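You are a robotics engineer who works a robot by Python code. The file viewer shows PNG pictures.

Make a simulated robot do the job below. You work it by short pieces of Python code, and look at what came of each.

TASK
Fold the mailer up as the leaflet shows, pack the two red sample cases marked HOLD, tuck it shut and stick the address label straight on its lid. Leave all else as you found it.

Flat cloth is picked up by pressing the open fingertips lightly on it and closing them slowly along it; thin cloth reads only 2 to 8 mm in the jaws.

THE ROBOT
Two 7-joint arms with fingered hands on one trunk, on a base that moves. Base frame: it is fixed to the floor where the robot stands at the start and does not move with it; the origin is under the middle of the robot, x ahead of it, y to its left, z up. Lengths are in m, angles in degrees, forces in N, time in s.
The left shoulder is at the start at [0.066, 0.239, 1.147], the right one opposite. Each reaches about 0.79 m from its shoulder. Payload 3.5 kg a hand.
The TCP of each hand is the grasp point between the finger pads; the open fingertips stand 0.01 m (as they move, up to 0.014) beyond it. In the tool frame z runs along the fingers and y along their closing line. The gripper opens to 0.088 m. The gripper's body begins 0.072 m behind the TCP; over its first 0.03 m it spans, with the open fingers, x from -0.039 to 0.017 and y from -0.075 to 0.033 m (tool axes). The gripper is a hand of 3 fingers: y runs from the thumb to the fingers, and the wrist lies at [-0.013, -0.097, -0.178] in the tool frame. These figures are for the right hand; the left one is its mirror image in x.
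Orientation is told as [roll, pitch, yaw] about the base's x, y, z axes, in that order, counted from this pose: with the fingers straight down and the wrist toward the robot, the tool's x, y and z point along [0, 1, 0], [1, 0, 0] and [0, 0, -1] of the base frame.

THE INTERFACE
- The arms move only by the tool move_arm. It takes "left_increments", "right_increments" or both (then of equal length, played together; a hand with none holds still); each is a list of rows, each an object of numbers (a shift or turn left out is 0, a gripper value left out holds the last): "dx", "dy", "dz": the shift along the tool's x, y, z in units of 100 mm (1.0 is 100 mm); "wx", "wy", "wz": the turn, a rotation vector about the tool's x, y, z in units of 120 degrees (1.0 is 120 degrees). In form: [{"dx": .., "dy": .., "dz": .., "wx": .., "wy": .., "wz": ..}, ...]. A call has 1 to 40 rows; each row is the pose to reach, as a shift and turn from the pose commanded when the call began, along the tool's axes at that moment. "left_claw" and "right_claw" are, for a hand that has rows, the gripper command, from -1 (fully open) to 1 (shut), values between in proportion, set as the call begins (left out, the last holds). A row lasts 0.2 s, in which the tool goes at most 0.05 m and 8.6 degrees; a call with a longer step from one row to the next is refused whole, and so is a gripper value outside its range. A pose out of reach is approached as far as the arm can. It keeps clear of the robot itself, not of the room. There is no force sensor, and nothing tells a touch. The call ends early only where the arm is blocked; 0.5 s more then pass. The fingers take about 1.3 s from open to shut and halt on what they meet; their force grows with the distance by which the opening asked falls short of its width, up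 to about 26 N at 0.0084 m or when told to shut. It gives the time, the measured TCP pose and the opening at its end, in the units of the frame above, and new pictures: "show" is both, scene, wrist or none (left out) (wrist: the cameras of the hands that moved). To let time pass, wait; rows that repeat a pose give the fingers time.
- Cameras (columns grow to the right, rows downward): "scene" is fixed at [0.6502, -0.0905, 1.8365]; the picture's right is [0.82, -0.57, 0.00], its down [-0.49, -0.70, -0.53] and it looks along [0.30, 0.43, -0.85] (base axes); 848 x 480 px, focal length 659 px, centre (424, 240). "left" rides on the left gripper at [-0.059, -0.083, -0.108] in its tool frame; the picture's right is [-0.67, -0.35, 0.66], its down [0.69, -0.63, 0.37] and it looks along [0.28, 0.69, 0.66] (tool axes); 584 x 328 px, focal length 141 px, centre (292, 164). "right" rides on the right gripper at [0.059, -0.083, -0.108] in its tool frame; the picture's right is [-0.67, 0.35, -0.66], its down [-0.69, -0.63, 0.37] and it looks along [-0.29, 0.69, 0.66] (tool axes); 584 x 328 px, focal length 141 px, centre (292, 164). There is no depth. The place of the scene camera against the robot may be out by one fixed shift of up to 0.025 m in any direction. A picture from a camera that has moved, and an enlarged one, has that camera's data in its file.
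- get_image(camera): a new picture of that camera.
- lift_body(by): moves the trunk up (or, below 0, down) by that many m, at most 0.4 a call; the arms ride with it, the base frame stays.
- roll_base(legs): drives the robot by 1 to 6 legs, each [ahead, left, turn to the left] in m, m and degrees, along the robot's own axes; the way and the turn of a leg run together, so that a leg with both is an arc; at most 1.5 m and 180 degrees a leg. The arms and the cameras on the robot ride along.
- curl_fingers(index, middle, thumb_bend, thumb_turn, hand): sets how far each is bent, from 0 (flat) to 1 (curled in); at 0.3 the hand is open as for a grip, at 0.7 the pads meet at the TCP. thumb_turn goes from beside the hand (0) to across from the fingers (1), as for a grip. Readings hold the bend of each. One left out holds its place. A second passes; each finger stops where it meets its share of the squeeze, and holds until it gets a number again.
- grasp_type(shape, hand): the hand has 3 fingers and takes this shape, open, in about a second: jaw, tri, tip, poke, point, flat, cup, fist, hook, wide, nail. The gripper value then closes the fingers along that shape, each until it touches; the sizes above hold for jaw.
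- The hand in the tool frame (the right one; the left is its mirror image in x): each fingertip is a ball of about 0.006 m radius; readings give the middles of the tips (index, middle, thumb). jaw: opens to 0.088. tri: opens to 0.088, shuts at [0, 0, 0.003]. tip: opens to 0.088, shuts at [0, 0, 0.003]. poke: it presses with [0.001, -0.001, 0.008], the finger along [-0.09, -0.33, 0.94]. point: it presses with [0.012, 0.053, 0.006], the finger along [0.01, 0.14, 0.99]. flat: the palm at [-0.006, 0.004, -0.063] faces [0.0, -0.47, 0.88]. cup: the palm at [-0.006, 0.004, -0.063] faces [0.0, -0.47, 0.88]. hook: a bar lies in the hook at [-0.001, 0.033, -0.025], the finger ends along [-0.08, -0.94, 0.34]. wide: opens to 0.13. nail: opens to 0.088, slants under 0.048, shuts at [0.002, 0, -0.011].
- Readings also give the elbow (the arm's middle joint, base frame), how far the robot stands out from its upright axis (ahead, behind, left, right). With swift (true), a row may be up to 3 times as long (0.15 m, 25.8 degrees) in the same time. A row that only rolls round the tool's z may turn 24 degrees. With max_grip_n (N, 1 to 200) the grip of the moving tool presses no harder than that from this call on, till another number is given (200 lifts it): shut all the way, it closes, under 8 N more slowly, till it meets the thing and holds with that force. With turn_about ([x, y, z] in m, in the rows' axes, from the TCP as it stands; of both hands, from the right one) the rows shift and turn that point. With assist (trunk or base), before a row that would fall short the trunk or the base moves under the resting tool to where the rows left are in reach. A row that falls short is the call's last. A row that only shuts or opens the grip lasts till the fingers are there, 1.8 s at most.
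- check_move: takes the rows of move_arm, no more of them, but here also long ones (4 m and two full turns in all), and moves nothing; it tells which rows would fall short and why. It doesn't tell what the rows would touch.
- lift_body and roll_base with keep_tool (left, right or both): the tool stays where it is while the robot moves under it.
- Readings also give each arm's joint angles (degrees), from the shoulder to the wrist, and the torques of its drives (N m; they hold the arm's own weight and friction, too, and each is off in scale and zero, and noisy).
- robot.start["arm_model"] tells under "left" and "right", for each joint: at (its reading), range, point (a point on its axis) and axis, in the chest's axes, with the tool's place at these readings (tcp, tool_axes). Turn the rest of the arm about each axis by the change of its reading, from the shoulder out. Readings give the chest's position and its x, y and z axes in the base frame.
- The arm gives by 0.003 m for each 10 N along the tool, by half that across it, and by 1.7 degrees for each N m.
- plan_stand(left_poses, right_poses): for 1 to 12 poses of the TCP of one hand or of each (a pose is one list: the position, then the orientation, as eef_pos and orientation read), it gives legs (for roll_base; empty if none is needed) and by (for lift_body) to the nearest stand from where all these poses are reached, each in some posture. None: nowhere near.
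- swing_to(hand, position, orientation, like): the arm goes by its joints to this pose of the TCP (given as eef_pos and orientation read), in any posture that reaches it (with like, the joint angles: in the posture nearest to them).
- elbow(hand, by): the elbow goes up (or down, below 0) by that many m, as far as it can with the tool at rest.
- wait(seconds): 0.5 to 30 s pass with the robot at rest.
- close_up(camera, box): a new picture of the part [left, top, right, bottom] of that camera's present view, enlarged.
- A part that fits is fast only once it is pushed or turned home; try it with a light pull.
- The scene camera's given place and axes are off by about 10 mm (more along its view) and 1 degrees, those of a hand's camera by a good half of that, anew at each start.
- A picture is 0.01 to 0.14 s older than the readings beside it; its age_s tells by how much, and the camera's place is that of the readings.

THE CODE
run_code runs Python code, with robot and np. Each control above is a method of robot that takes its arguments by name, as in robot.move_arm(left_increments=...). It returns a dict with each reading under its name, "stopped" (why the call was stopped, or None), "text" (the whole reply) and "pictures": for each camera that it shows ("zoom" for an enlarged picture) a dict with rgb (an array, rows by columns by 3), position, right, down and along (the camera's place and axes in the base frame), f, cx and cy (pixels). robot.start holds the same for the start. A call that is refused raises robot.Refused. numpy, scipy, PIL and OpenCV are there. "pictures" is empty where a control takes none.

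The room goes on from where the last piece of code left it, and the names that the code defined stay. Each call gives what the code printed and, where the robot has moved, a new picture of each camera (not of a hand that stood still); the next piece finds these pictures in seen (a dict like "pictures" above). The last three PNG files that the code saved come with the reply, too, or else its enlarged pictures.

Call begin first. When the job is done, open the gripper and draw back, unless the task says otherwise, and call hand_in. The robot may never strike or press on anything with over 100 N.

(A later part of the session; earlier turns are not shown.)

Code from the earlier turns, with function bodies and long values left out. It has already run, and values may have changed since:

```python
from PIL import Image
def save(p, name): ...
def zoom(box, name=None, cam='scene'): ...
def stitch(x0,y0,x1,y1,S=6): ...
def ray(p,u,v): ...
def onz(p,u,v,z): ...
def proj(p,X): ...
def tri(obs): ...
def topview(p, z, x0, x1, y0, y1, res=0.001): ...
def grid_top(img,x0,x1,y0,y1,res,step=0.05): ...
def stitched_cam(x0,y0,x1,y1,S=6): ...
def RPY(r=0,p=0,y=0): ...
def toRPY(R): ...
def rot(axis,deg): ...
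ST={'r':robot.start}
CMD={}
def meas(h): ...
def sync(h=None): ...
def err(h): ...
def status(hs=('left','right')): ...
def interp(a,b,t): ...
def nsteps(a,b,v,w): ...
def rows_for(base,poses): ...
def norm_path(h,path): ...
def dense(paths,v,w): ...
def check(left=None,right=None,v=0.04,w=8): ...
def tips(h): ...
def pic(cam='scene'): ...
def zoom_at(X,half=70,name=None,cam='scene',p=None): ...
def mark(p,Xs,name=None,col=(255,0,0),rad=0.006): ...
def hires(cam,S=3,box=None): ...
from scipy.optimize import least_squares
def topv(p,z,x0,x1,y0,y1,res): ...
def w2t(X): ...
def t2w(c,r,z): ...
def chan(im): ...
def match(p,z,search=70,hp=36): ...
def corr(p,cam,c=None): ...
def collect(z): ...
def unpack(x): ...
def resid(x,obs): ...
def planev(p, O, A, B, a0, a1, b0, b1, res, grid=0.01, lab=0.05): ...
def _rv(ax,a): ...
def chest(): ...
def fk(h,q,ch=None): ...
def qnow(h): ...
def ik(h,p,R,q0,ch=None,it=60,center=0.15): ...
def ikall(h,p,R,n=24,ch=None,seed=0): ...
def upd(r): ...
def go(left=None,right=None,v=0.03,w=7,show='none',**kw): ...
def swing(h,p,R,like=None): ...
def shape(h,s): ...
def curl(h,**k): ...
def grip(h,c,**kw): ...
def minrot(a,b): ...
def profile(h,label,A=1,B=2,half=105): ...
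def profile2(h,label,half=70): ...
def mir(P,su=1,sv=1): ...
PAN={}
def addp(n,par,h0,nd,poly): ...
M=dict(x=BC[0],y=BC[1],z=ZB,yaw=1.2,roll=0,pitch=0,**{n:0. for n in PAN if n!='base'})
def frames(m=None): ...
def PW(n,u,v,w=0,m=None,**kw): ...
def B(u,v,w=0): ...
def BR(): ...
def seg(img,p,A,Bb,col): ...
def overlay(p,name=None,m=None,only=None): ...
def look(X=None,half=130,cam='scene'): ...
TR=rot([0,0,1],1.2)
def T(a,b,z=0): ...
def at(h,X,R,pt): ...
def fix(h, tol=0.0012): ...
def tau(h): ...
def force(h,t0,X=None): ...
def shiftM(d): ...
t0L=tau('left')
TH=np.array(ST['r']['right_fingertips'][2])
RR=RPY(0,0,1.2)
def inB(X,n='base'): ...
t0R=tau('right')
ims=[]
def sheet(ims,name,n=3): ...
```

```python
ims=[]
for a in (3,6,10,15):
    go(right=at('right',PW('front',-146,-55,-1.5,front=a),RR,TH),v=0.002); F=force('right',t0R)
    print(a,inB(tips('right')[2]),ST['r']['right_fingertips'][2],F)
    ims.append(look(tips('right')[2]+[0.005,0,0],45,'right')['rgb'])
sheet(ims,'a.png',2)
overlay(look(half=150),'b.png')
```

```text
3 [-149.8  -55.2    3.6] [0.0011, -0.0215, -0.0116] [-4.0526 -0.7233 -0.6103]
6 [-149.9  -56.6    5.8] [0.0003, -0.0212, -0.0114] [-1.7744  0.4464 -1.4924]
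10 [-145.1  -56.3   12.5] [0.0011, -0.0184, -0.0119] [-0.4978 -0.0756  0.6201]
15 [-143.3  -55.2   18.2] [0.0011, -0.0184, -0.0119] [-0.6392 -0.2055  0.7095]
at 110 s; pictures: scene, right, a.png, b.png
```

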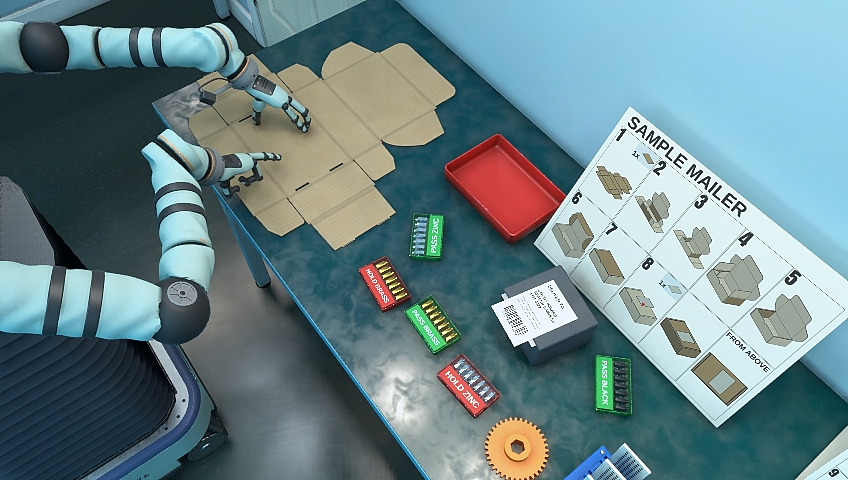

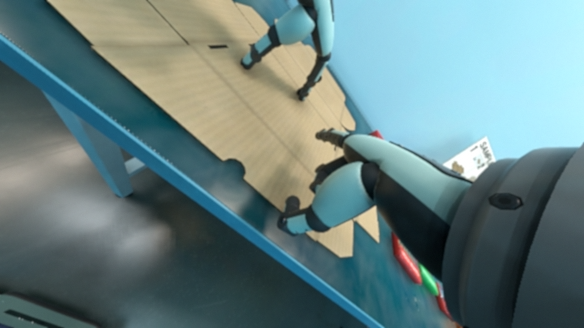

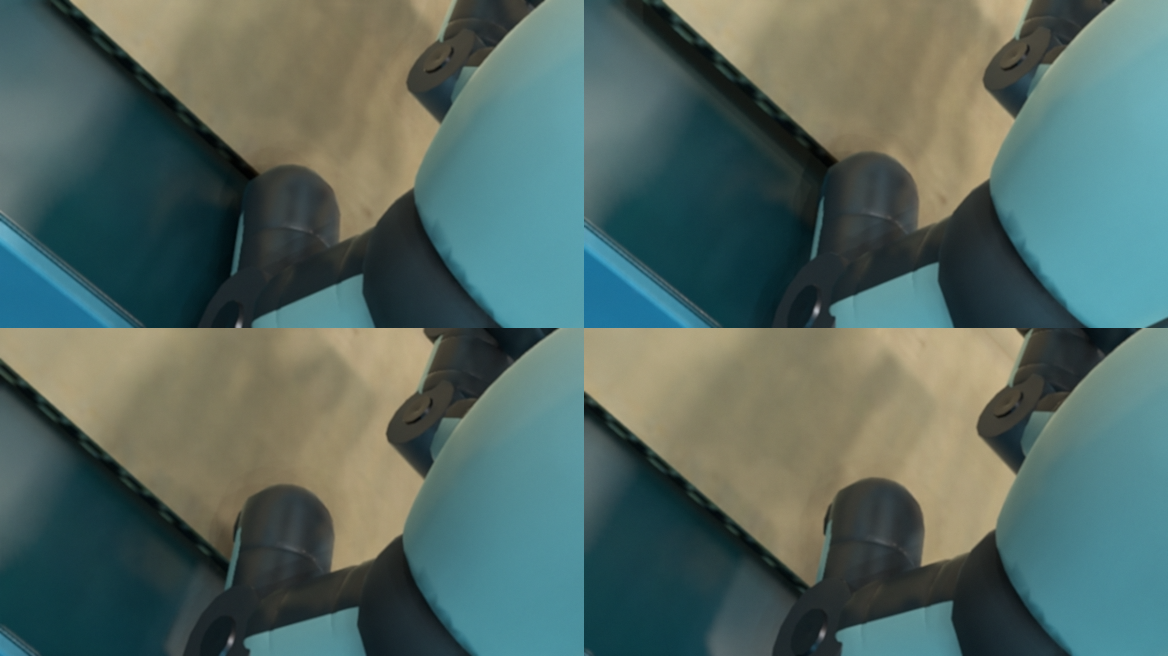

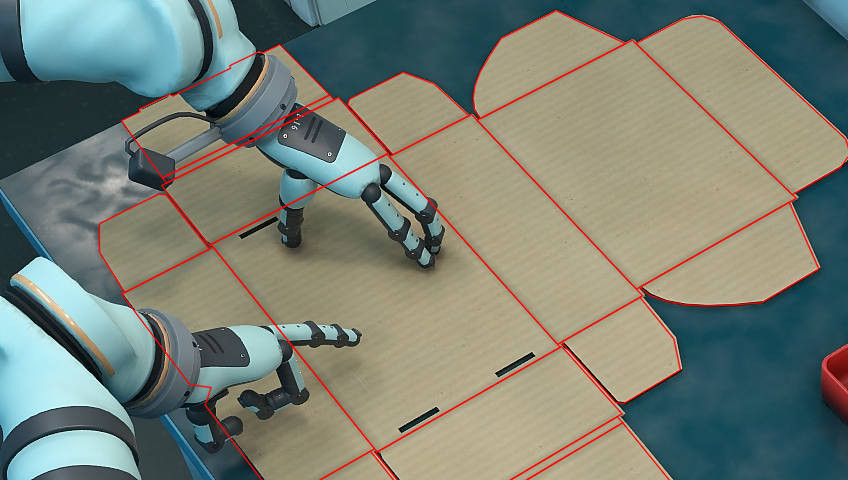

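```python
go(left=(B(5,45,-4),None),v=0.004)
go(right=[at('right',B(-160,-45,18),RR,TH),at('right',B(-160,-45,-1.5),RR,TH)],v=0.01)
go(right=at('right',B(-145,-45,-1.5),RR,TH),v=0.003); print(force('right',t0R),inB(tips('right')[2]),ST['r']['right_fingertips'][2])
ims=[]
for a,ph,u,w in ((2,8,-144,-1.5),(5,16,-143.5,-2),(8,25,-143.5,-2.5),(12,35,-143.5,-3.5)):
    go(right=at('right',PW('front',u,-45,w,front=a),RPY(0,-ph,1.2),TH),v=0.003,w=2.5)
    print(a,inB(tips('right')[2]),ST['r']['right_fingertips'][2])
    ims.append(look(tips('right')[2]+[0.005,0,0],60,'right')['rgb'])
sheet(ims,'a.png',2)
M['front']=12; overlay(look(half=150),'b.png')
```

```text
[-4.3188 -0.3297  1.4119] [-149.5  -44.1    0.7] [0.0015, -0.0199, -0.0112]
2 [-150.3  -46.3    1.4] [0.0006, -0.0226, -0.0104]
5 [-149.   -45.     3.9] [0.0015, -0.0226, -0.011]
8 [-148.6  -44.4    6.4] [0.0007, -0.0217, -0.0102]
12 [-146.2  -46.    11. ] [0.0013, -0.0213, -0.0107]
at 121 s; pictures: scene, right, a.png, b.png
```

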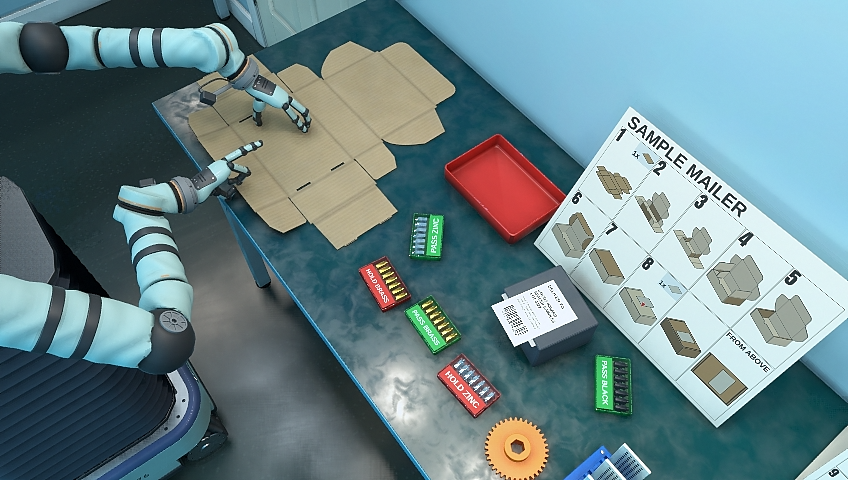

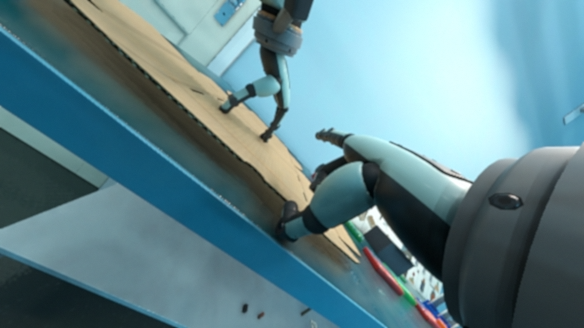

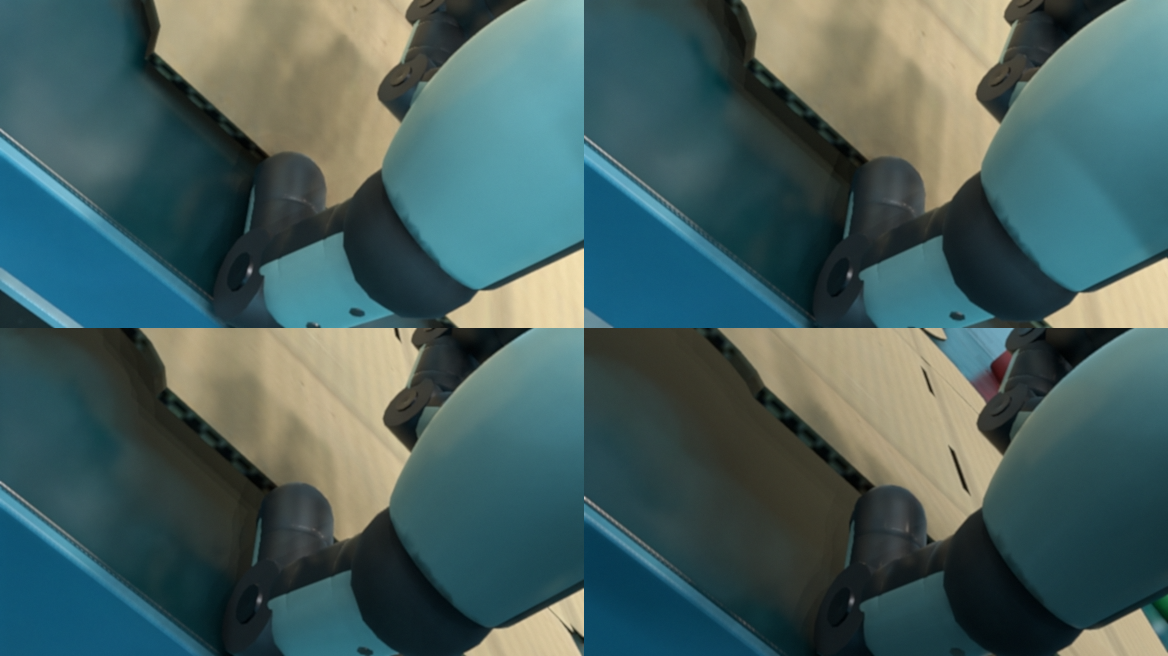

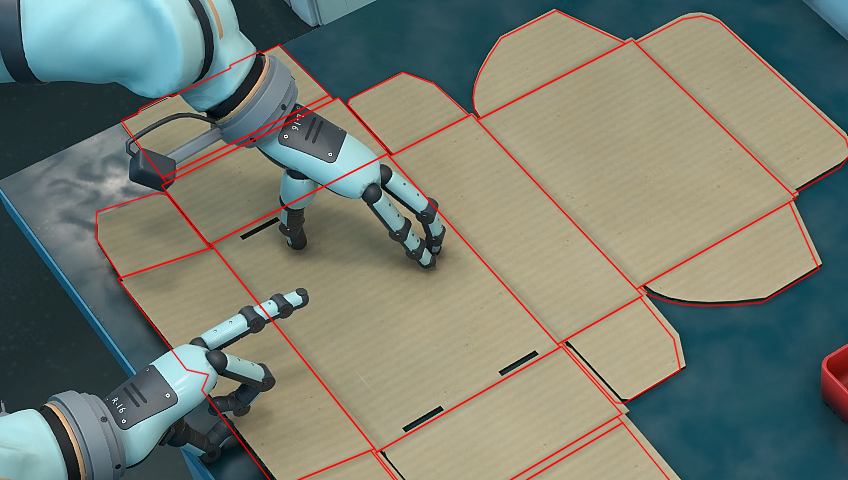

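```python
ims=[]
for a,ph,u,w in ((18,44,-143.5,-5),(25,50,-142,-7.5),(30,48,-136,-9),(45,40,-134,-9)):
    go(right=at('right',PW('front',u,-45,w,front=a),RPY(0,-ph,1.2),TH),v=0.004,w=2.5)
    print(a,inB(tips('right')[2]),ST['r']['right_fingertips'][2])
    ims.append(look(tips('right')[2]+[0.005,0,0],80,'right')['rgb'])
sheet(ims,'a.png',2)
M['front']=45; overlay(look(half=150),'b.png')
```

```text
18 [-145.4  -44.1   15. ] [0.0013, -0.0213, -0.0107]
25 [-144.   -46.7   20.9] [0.0, -0.0225, -0.0119]
30 [-134.6  -45.    19.6] [0.0016, -0.0223, -0.0107]
45 [-126.7  -46.3   35.8] [0.0008, -0.0212, -0.011]
at 133 s; pictures: scene, right, a.png, b.png
```

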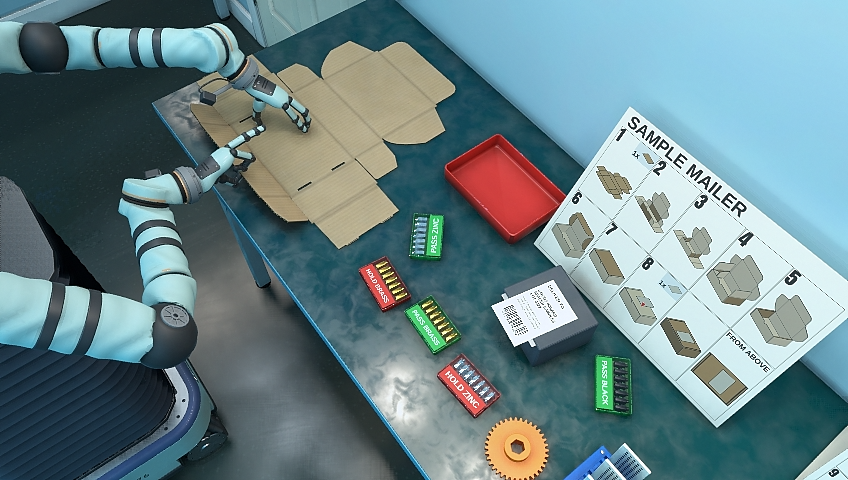

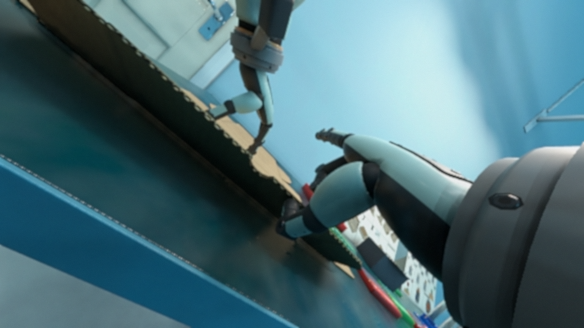

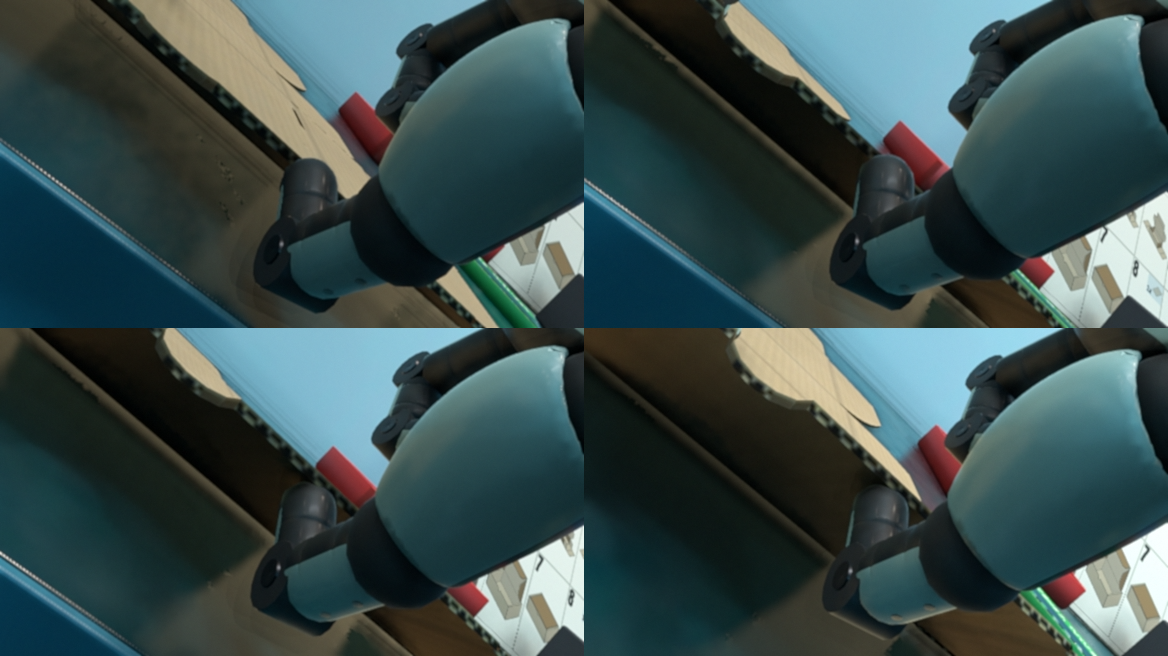

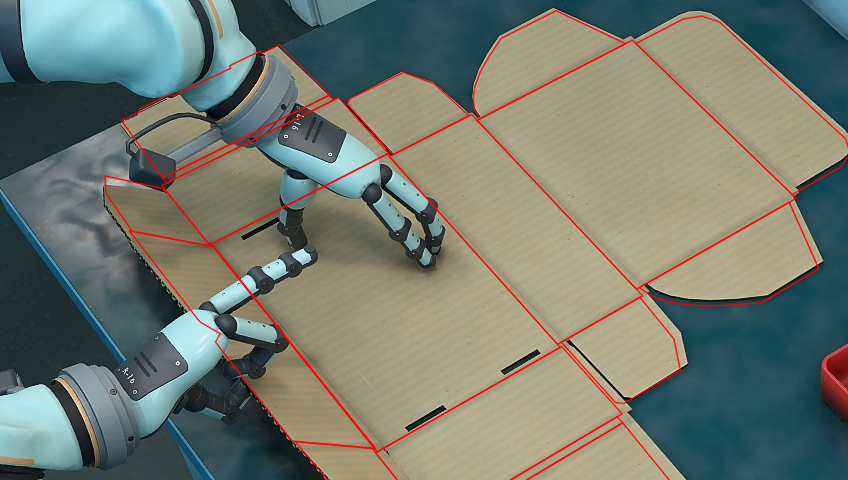

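```python
def fpose(a,ph,u=-134,w=-10,v=-45): return at('right',PW('front',u,v,w,front=a),RPY(0,-ph,1.2),TH)
go(right=[fpose(a,40-(a-45)*0.5) for a in range(50,100,5)],v=0.008,w=3)
print(inB(tips('right')[2]),ST['r']['right_fingertips'][2]); t1=tau('right')
M['front']=92; overlay(look(half=150),'a.png')
go(right=[fpose(a,15) for a in range(90,35,-5)],v=0.008,w=3)
M['front']=60; overlay(look(half=150),'b.png')
```

```text
[-82.1 -44.9  59.5] [0.0008, -0.0212, -0.011]
at 142 s; pictures: scene, right, a.png, b.png
```

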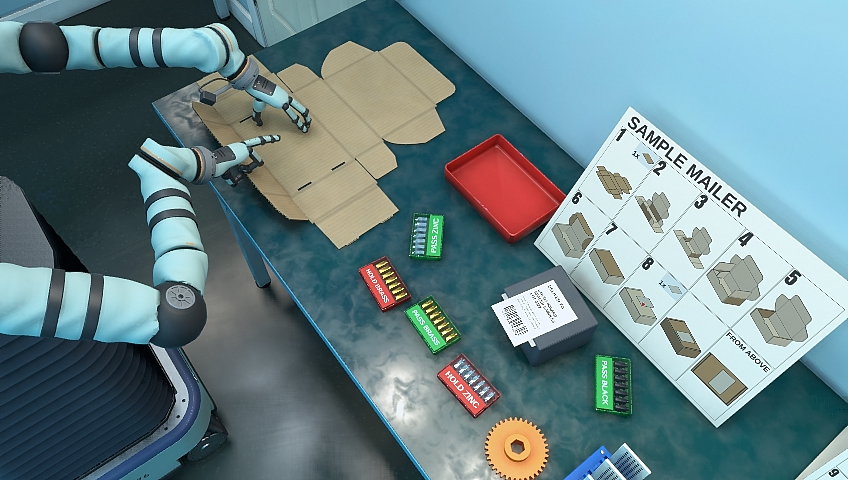

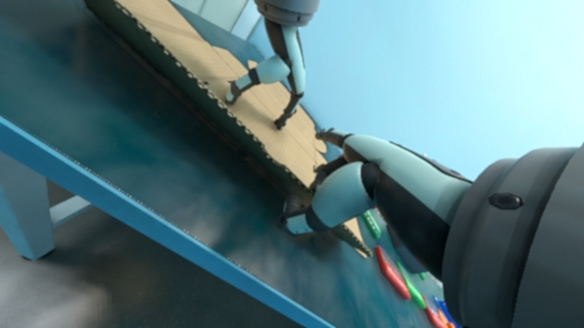

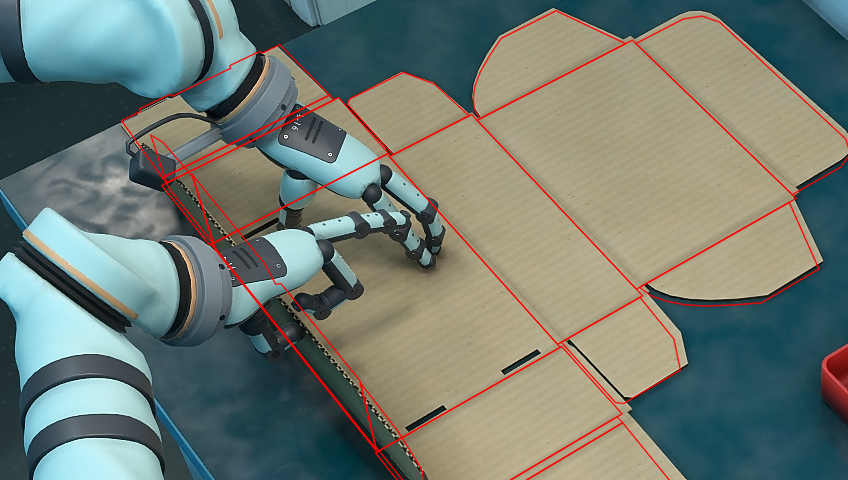

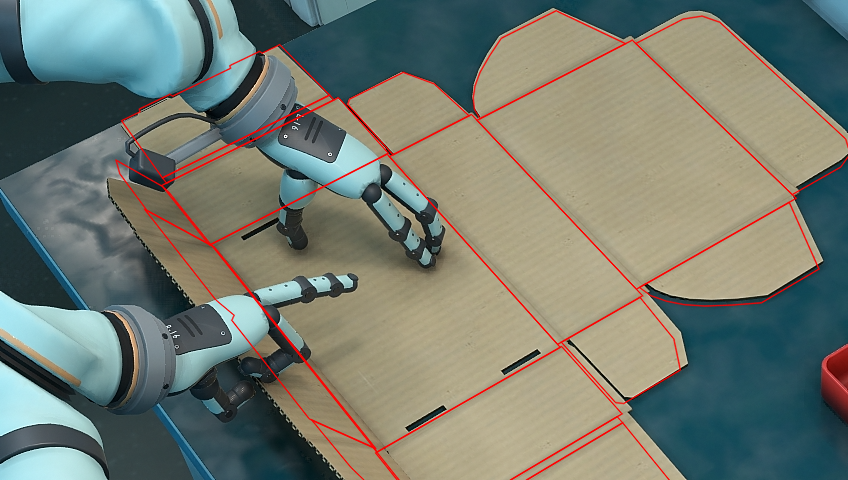

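```python
go(right=[fpose(40,30),fpose(40,30,u=-175)],v=0.008,w=3)
def fit(obs,keys,m=None,apply=True):
    m=dict(M if m is None else m); sc_=np.array([0.001 if k in 'xyz' else 1.0 for k in keys]); x0=np.array([m[k] for k in keys])
    def res(x):
        mm=dict(m,**dict(zip(keys,x0+x*sc_))); F=frames(mm); out=[]
        for o in obs:
            p,n=o[0],o[1]; R,t=F[n]; f=lambda a:R@np.array((list(a)+[0])[:3])/1000+t
            k=((f(o[2])-p['position'])@p['along'])/p['f']*1000
            if len(o)==4: out+=list((proj(p,f(o[2]))-o[3])*k)
            else:
                a,b=proj(p,f(o[2])),proj(p,f(o[3])); dd=(b-a)/np.linalg.norm(b-a); e=np.array(o[4])-a; out.append((dd[0]*e[1]-dd[1]*e[0])*k)
        return np.r_[out,x*0.005]
    s=least_squares(res,np.zeros(len(keys))); new=dict(zip(keys,x0+s.x*sc_))
    print({k:round(float(v),4 if k in 'xyz' else 1) for k,v in new.items()},'res mm',np.round(s.fun[:-len(keys)],1))
    if apply: M.update(new)
p1=look(B(0,-30,20),130); save(p1,'a.png')
```

```text
at 148 s; pictures: scene, right, a.png
```

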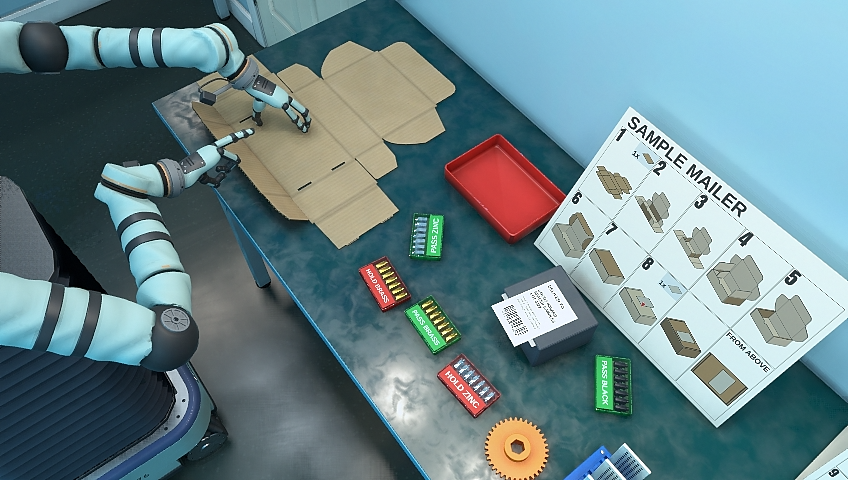

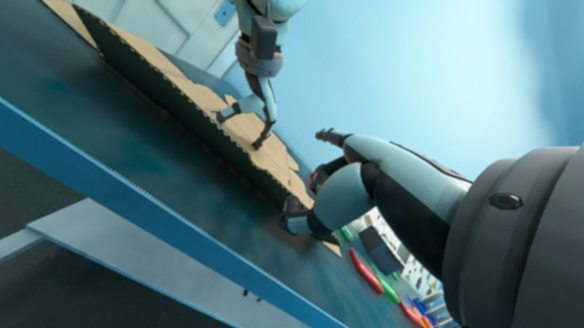

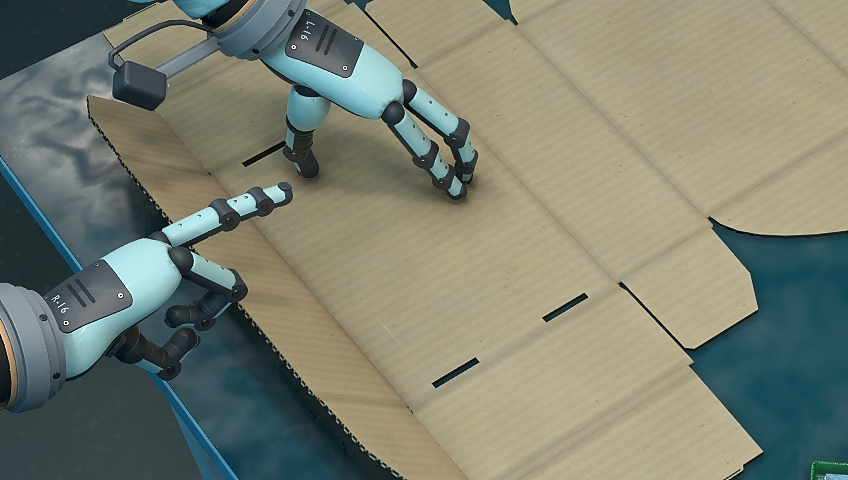

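```python
fit([(p1,'base',(-39.5,-109.6),(455.5,372.5)),(p1,'base',(39.5,-109.6),(565.5,307)),(p1,'beR',(129.5,-183),(758,309)),(p1,'base',(-55,109.6),(243,164)),(p1,'feL',(-129.5,183),(88,96)),(p1,'front',(-147.5,-112),(-147.5,0),(290,366))],['x','y','yaw','front'])
t0R=None
def fpose(a,ph,u=-134,w=-10,v=-45): return at('right',PW('front',u,v,w,front=a),RPY(0,-ph,1.2),TH)
go(right=[fpose(35,48,u=-165),fpose(35,48)],v=0.008,w=4)
go(right=[fpose(a,max(5,48-(a-40)*0.45),w=-9) for a in range(40,130,5)],v=0.008,w=3)
print(inB(tips('right')[2]),ST['r']['right_fingertips'][2]); t1=tau('right')
p2=look(B(0,-30,20),130); save(p2,'a.png')
go(right=[fpose(a,max(5,48-(a-40)*0.45),w=-9) for a in range(120,45,-5)],v=0.008,w=3)
p3=look(B(0,-30,20),130); save(p3,'b.png')
```

```text
{'x': 0.9431, 'y': 0.7649, 'yaw': 2.4, 'front': 45.5} res mm [-0.2 -0.1  0.1 -0.2  0.2 -0.1  0.3  0.6 -0.2 -0.4  0.2]
[-51.3 -45.4  55.8] [0.0016, -0.0213, -0.0114]
at 161 s; pictures: scene, right, a.png, b.png
```

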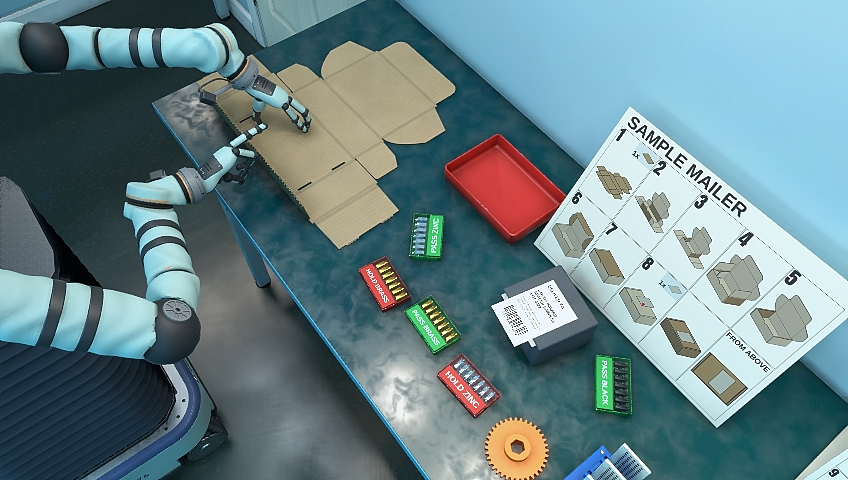

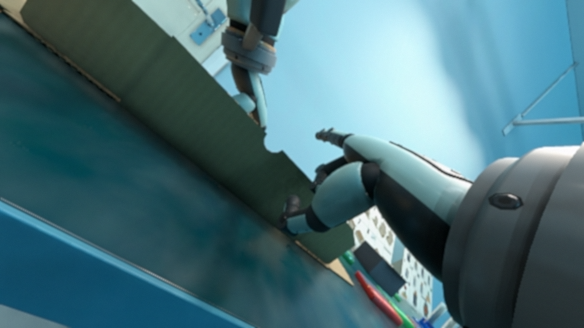

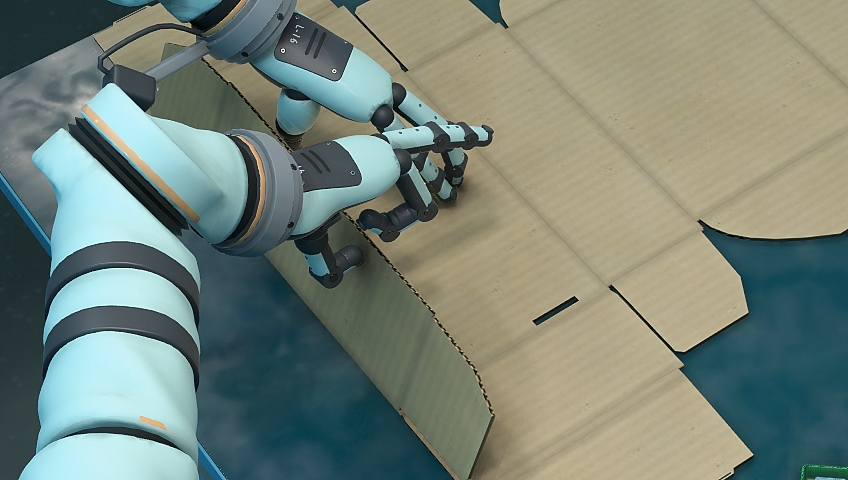

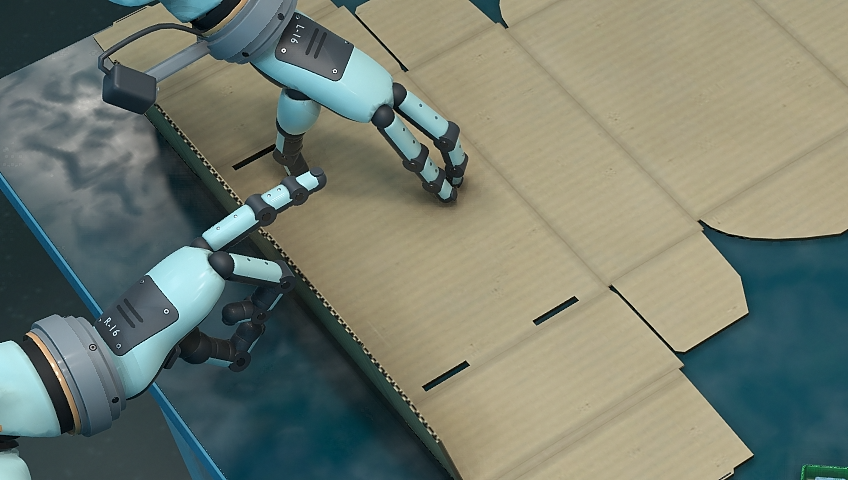

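```python
M['front']=120
fit([(p2,'feR',(-129.5,-183),(494,416)),(p2,'front',(-147.5,-112.7),(434,313)),(p2,'feL',(-129.5,183,-3),(164,44))],['front'])
M['front']=90
fit([(p3,'front',(-147.5,-112,-1.5),(-147.5,0,-1.5),(370,357)),(p3,'front',(-147.5,20,-1.5),(-147.5,112,-1.5),(195,150))],['front'])
upd(robot.wait(seconds=15))
p4=look(B(0,-30,20),130); overlay(p4,'a.png'); save(p4,'b.png')
```

```text
{'front': 118.7} res mm [ 0.  -0.5 -0.1 -0.7 -0.2 -1.2]
{'front': 81.6} res mm [-0.3  0.3]
at 179 s; pictures: scene, a.png, b.png
```

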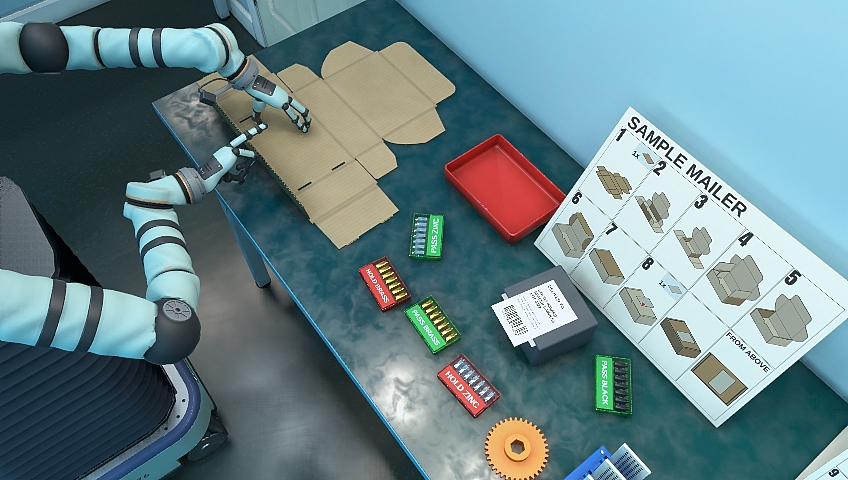

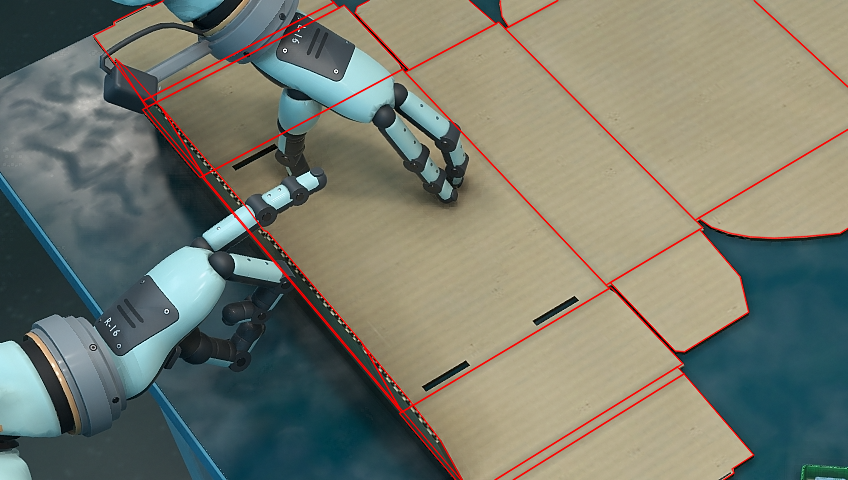

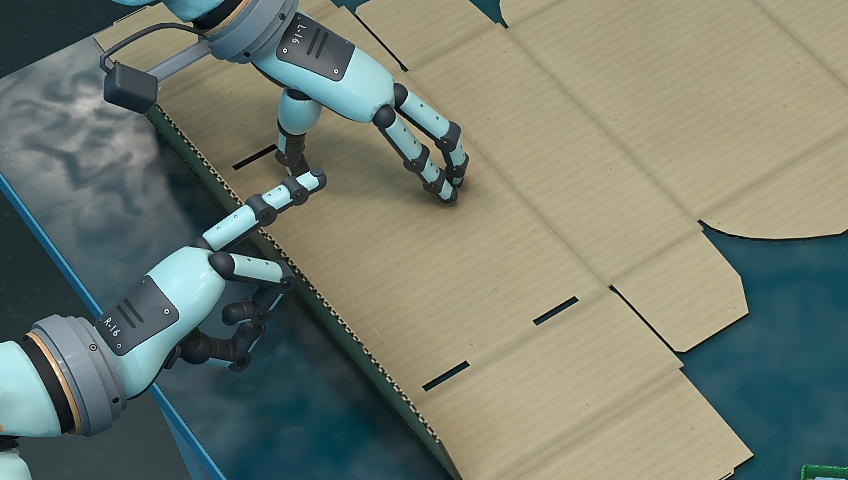

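```python
pl=CMD['left'][0]
go(left=[(pl+[0,0,0.02],None),(B(30,30,16),None),(B(30,30,-3),None)],v=0.008)
go(right=[fpose(a,max(5,48-(a-40)*0.45),w=-9) for a in list(range(55,131,5))+[133]],v=0.008,w=3)
go(right=[fpose(a,max(5,48-(a-40)*0.45),w=-9) for a in range(125,55,-5)],v=0.008,w=3)
M['front']=90
p3=look(B(0,-30,20),130); overlay(p3,'a.png'); save(p3,'b.png')
```

```text
SHORT: left hand out of reach, approached as far as the arm can row 11 (row 11: the arm is stretched; short by 0.005 m and 0.0 degrees)
left pos [0.9754 0.7946 0.8124] ori [-0.1, -0.5, -45.1] w 0.0875 err mm [0. 0. 0.] deg [0. 0. 0.] 
   q [81.4, 3.3, -42.2, 13.4, 86.1, -51.8, -19.5] elbow [0.6477, 0.9603, 1.0674]
Traceback (most recent call last):
  File "code32", line 3, in <module>
    go(left=[(pl+[0,0,0.02],None),(B(30,30,16),None),(B(30,30,-3),None)],v=0.008)
    ~~^^^^^^^^^^^^^^^^^^^^^^^^^^^^^^^^^^^^^^^^^^^^^^^^^^^^^^^^^^^^^^^^^^^^^^^^^^^
  File "code14", line 23, in go
    status(list(D)); raise RuntimeError('move ended early')
                     ^^^^^^^^^^^^^^^^^^^^^^^^^^^^^^^^^^^^^^
RuntimeError: move ended early
at 184 s; pictures: scene, left
```

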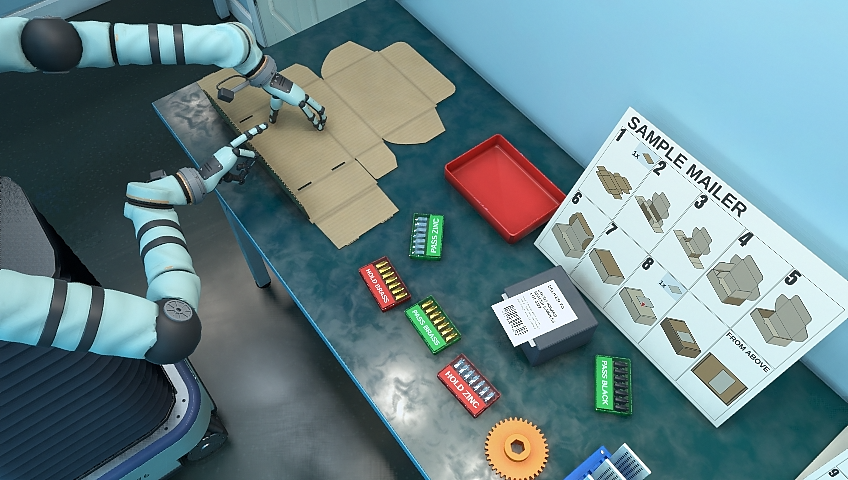

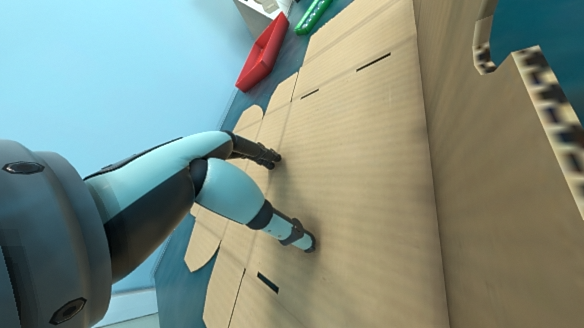

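```python
go(left=[(B(25,30,60),None),(B(0,60,170),None)],right=[(CMD['right'][0]+[-0.04,0,0.03],None),([0.78,0.58,0.98],RPY(0,-10,10))],v=0.02)
go(left=([0.80,0.95,0.98],RPY(0,0,-30)))
r=upd(robot.roll_base(legs=[[0.17,-0.02,0]])); sync()
print(r['robot x, y, heading'],r['stands out'],r['chest position']); status()
r=upd(robot.lift_body(by=-0.04)); sync(); print(r['chest position'],r['chest axes'],r['trunk travel left (down, up)'],r['stands out']); status()
```

```text
[0.4716, 0.7799, 0.8] [0.569, 0.252, 0.513, 0.569] [0.4872, 0.7788, 1.1474]
left pos [0.9732 0.9317 0.977 ] ori [-0.1, 0.6, -30.2] w 0.0876 err mm [0. 0. 0.] deg [0. 0. 0.] 
   q [59.5, 57.5, -38.1, 117.2, 88.7, -91.9, 60.2] elbow [0.7426, 1.2261, 1.0757]
right pos [0.9538 0.5608 0.9814] ori [0.3, -10.1, 9.9] w 0.0838 err mm [0. 0. 0.] deg [0. 0. 0.] 
   q [63.2, 83.1, -54.6, 134.1, 66.8, -74.4, 90.0] elbow [0.6819, 0.2767, 1.1605]
[0.5002, 0.7791, 1.1058] [[0.9812, 0.0111, -0.1926], [-0.0113, 0.9999, 0.0002], [0.1926, 0.0019, 0.9813]] [-0.185, 0.27] [0.565, 0.252, 0.525, 0.572]
left pos [0.9691 0.9312 0.9395] ori [0.1, 0.4, -30.1] w 0.0876 err mm [0. 0. 0.] deg [0. 0. 0.] 
   q [70.2, 67.0, -49.5, 121.6, 88.5, -81.7, 63.6] elbow [0.7554, 1.2415, 1.0834]
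right pos [0.9502 0.5607 0.9436] ori [0.2, -10.2, 10.0] w 0.0838 err mm [0. 0. 0.] deg [0. 0. 0.] 
   q [55.6, 82.3, -41.5, 137.2, 69.8, -80.6, 89.4] elbow [0.6897, 0.2708, 1.0943]
at 192 s; pictures: scene, right, left
```

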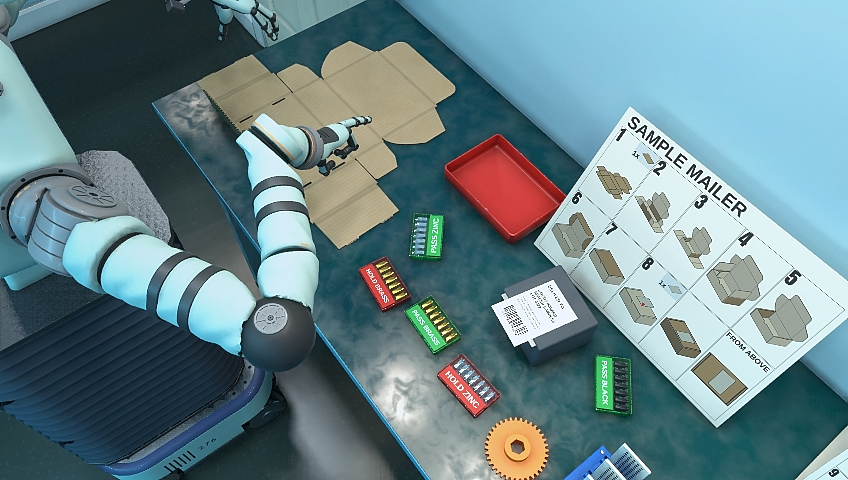

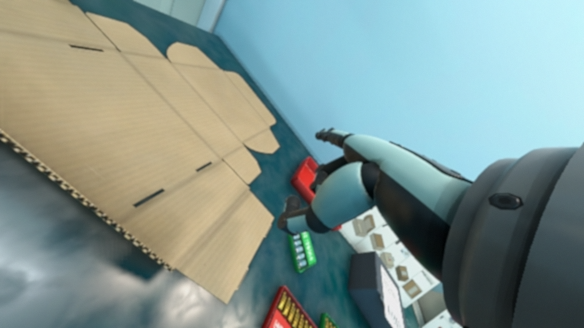

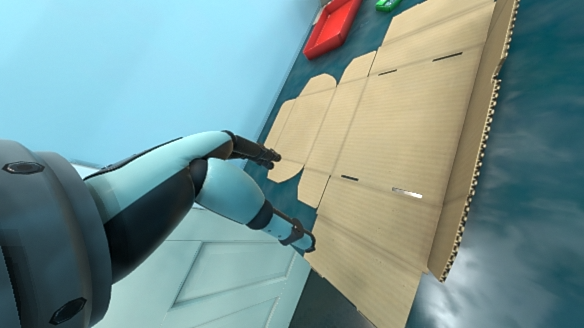

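```python
def chain(base,tip,L,out,wts):
    base=np.array(base,float); d=tip-base; D=np.linalg.norm(d); e=d/D; o=np.array(out,float); o-=e*(o@e); o/=np.linalg.norm(o)+1e-9
    lo,hi=0,1.7
    def pts(b):
        a=np.cumsum([0,wts[0]*b,wts[1]*b]); return np.cumsum(np.stack([np.cos(a),-np.sin(a)],1)*np.array(L)[:,None],0)
    for _ in range(18):
        b=(lo+hi)/2
        if np.linalg.norm(pts(b)[-1])>D: lo=b
        else: hi=b
    P=pts(b); an=np.arctan2(P[-1,1],P[-1,0]); c,s=np.cos(-an),np.sin(-an); P=P@np.array([[c,s],[-s,c]])*D/np.linalg.norm(P[-1])
    return [base]+[base+e*a+o*b_ for a,b_ in P]
def hand_model(h,ft=None):
    ft=np.array(ST['r'][h+'_fingertips'] if ft is None else ft,float)*1000
    if h=='left': ft=ft*[-1,1,1]
    S=[((-13,-97,-178),52,'wrist'),((-13,-75,-149),38,'wrist'),((62,-88,-113),20,'cam'),((35,-72,-118),9,'cam'),((50,-100,-135),10,'cam')]
    for k in range(8):
        a=k*np.pi/4; S.append((np.array([-13,-52,-118])+23*(np.cos(a)*np.array([1,0,0])+np.sin(a)*np.array([0,.8,-.6])),14,'flange'))
    for x in (-10,5):
        for y,z,r in ((-38,-98,16),(-14,-90,15),(8,-79,12)): S.append(((x,y,z),r,'palm'))
    for nm,base,L,out,w,rr,t in (('index',(9,27,-70),(39,22,16),(0,1,0.2),(1,0.8),(7,7,6.5,6),ft[0]),('middle',(-9,28,-70),(43,25,16),(0,1,0.2),(1,0.8),(7,7,6.5,6),ft[1]),('thumb',(3,-24,-80),(37,27,19),(0,-1,0.4),(0.7,1.2),(13,9,7,6),ft[2])):
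        P=chain(base,t,L,out,w)
        for i in range(3):
            for s in (0,0.33,0.66): S.append((P[i]+(P[i+1]-P[i])*s,rr[i]+(rr[i+1]-rr[i])*max(0,s-0.33),nm))
        S.append((P[3],6,nm+'Tip'))
    C=np.array([s[0] for s in S],float)/1000
    if h=='left': C=C*[-1,1,1]
    return C,np.array([s[1] for s in S])/1000,[s[2] for s in S]
def poly_dist(P,poly):
    # P: (n,3) in panel coords; distance to mid-plane polygon
    q=P[:,:2]; A=poly[:,:2]; Bq=np.roll(A,-1,0); E=Bq-A
    t=np.clip(((q[:,None]-A)*E).sum(-1)/(E*E).sum(-1),0,1); d=np.linalg.norm(q[:,None]-A-t[...,None]*E,axis=-1).min(1)
    cond=((A[:,1]>q[:,1:2])!=(Bq[:,1]>q[:,1:2]))&(q[:,0:1]<E[:,0]*(q[:,1:2]-A[:,1])/(E[:,1]+1e-12)+A[:,0])
    d[cond.sum(1)%2==1]=0
    return np.hypot(d,P[:,2]+0.0015)-0.0015
ZT=0.8015
OBST=[]  # (name, centre, R, half sizes)
def box_dist(P,c,R,hs): q=np.abs((P-c)@R)-hs; return np.linalg.norm(np.maximum(q,0),axis=1)+np.minimum(q.max(1),0)
c_=T(300,-900,0); c_[2]=ZT-0.015; OBST.append(('table',c_,TR,np.array([0.3,0.9,0.015])))
OBST.append(('wall',T(640,-500,0),TR,np.array([0.02,2,2])))
def clear(h,pose,m=None,hm=None,other=None,lim=0.008,skip=()):
    C,r,N=hand_model(h) if hm is None else hm; P=pose[0]+C@pose[1].T; out={}
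    def add(n,d):
        for i in np.where(d<lim)[0]:
            k=N[i]+'>'+n
            if k not in out or d[i]*1000<out[k]: out[k]=round(float(d[i]*1000),1)
    for n,(R,t) in frames(m).items():
        if n not in skip: add(n,poly_dist((P-t)@R,PAN[n]['poly'])-r)
    for n,c,R,hs in OBST: add(n,box_dist(P,c,R,hs)-r)
    if other is not None:
        (C2,r2,N2),po=other; Q=po[0]+C2@po[1].T; add('other',(np.linalg.norm(P[:,None]-Q,axis=-1)-r2).min(1)-r)
    return out
def oth(h): return (hand_model(h),CMD[h])
def sim(h,poses,q=None,ch=None,verbose=True):
    q=qnow(h) if q is None else q; last=fk(h,q,ch)[:2]; worst=(999,None,0); Q=[]
    for i,po in enumerate(poses):
        k=nsteps(last,po,0.04,12)
        for j in range(k):
            p,R=interp(last,po,(j+1)/k); q,e,mg,pts=ik(h,p,R,q,ch,it=16,center=0.06)
            if e>0.002: mg=-e*1000
            if mg<worst[0]: worst=(mg,np.round(q),i)
        last=po; Q.append(q)
    if verbose: print(h,'worst margin %.0f at pose %d'%(worst[0],worst[2]),worst[1],'end',np.round(q))
    return worst[0],Q
r=upd(robot.lift_body(by=0.08)); sync(); print(r['chest position'],r['chest axes'])
def fpose(a,ph,u=-134,w=-9,v=-45,yaw=25): return at('right',PW('front',u,v,w,front=a),RPY(0,-ph,yaw),TH)
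path=[(CMD['right'][0]+[-0.1,0.05,0],RPY(0,-20,25)),fpose(60,25,u=-175)]+[fpose(a,max(10,25-(a-80)*0.3)) for a in list(range(70,131,5))+[133]]
sim('right',path); print(check(right=path)[:500])
HL=(B(30,35,-3),RPY(0,0,-45)); sim('left',[HL])
for a in (90,110,133): print(a,clear('right',fpose(a,max(10,25-(a-80)*0.3)),dict(M,front=a-6),other=(hand_model('left'),HL)),clear('left',HL,dict(M,front=a-6)))
```

```text
[0.4733, 0.7793, 1.1888] [[0.9948, 0.0112, -0.1007], [-0.0112, 0.9999, 0.0002], [0.1007, 0.0009, 0.9949]]
right worst margin -72 at pose 0 [ 33.  79. -34. 144.  50. -73.  84.] end [ 35.  35. -51. 115.  35. -78.  69.]
right hand would fall short: row 1, 2 (row 1: joint 4 at its end (1 is at the shoulder); short by 0.044 m and 7.0 degrees; another posture of the arm reaches the last pose; with assist the robot looks for a place from which the rows are in reach)
right fingertips at the last pose, as now bent (base frame): [[0.989, 0.767, 0.883], [0.919, 0.714, 0.887], [0.906, 0.718, 0.857]]
left worst margin 31 at pose 0 [ 68.  60. -58. 113.  82. -73.  58.] end [ 57.  33. -68.  88.  59. -55.  40.]
90 {'thumb>front': -0.3, 'thumbTip>front': -5.6} {'index>base': -7.2, 'indexTip>base': -2.8, 'middle>base': -7.3, 'middleTip>base': -3.1, 'thumb>base': -4.7, 'thumbTip>base': -4.6, 'index>back': 7.4, 'indexTip>back': 7.7, 'middle>back': -6.4, 'middleTip>back': -2.3, 'index>table': -3.0, 'indexTip>table': -8.0, 'middle>table': -3.1, 'middleTip>table': -7.7, 'thumb>table': -0.5, 'thumbTip>table': -6.2}
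110 {'thumb>front': -0.1, 'thumbTip>front': -5.4} {'index>base': -7.2, 'indexTip>base': -2.8, 'middle>base': -7.3, 'middleTip>base': -3.1, 'thumb>base': -4.7, 'thumbTip>base': -4.6, 'index>back': 7.4, 'indexTip>back': 7.7, 'middle>back': -6.4, 'middleTip>back': -2.3, 'index>table': -3.0, 'indexTip>table': -8.0, 'middle>table': -3.1, 'middleTip>table': -7.7, 'thumb>table': -0.5, 'thumbTip>table': -6.2}
133 {'middle>front': 7.1, 'thumb>front': -0.3, 'thumbTip>front': -5.3, 'index>other': 2.5, 'indexTip>other': -0.8} {'index>base': -7.2, 'indexTip>base': -2.8, 'middle>base': -7.3, 'middleTip>base': -3.1, 'thumb>base': -4.7, 'thumbTip>base': -4.6, 'index>back': 7.4, 'indexTip>back': 7.7, 'middle>back': -6.4, 'middleTip>back': -2.3, 'index>table': -3.0, 'indexTip>table': -8.0, 'middle>table': -3.1, 'middleTip>table': -7.7, 'thumb>table': -0.5, 'thumbTip>table': -6.2}
at 194 s; pictures: scene, right, left
```

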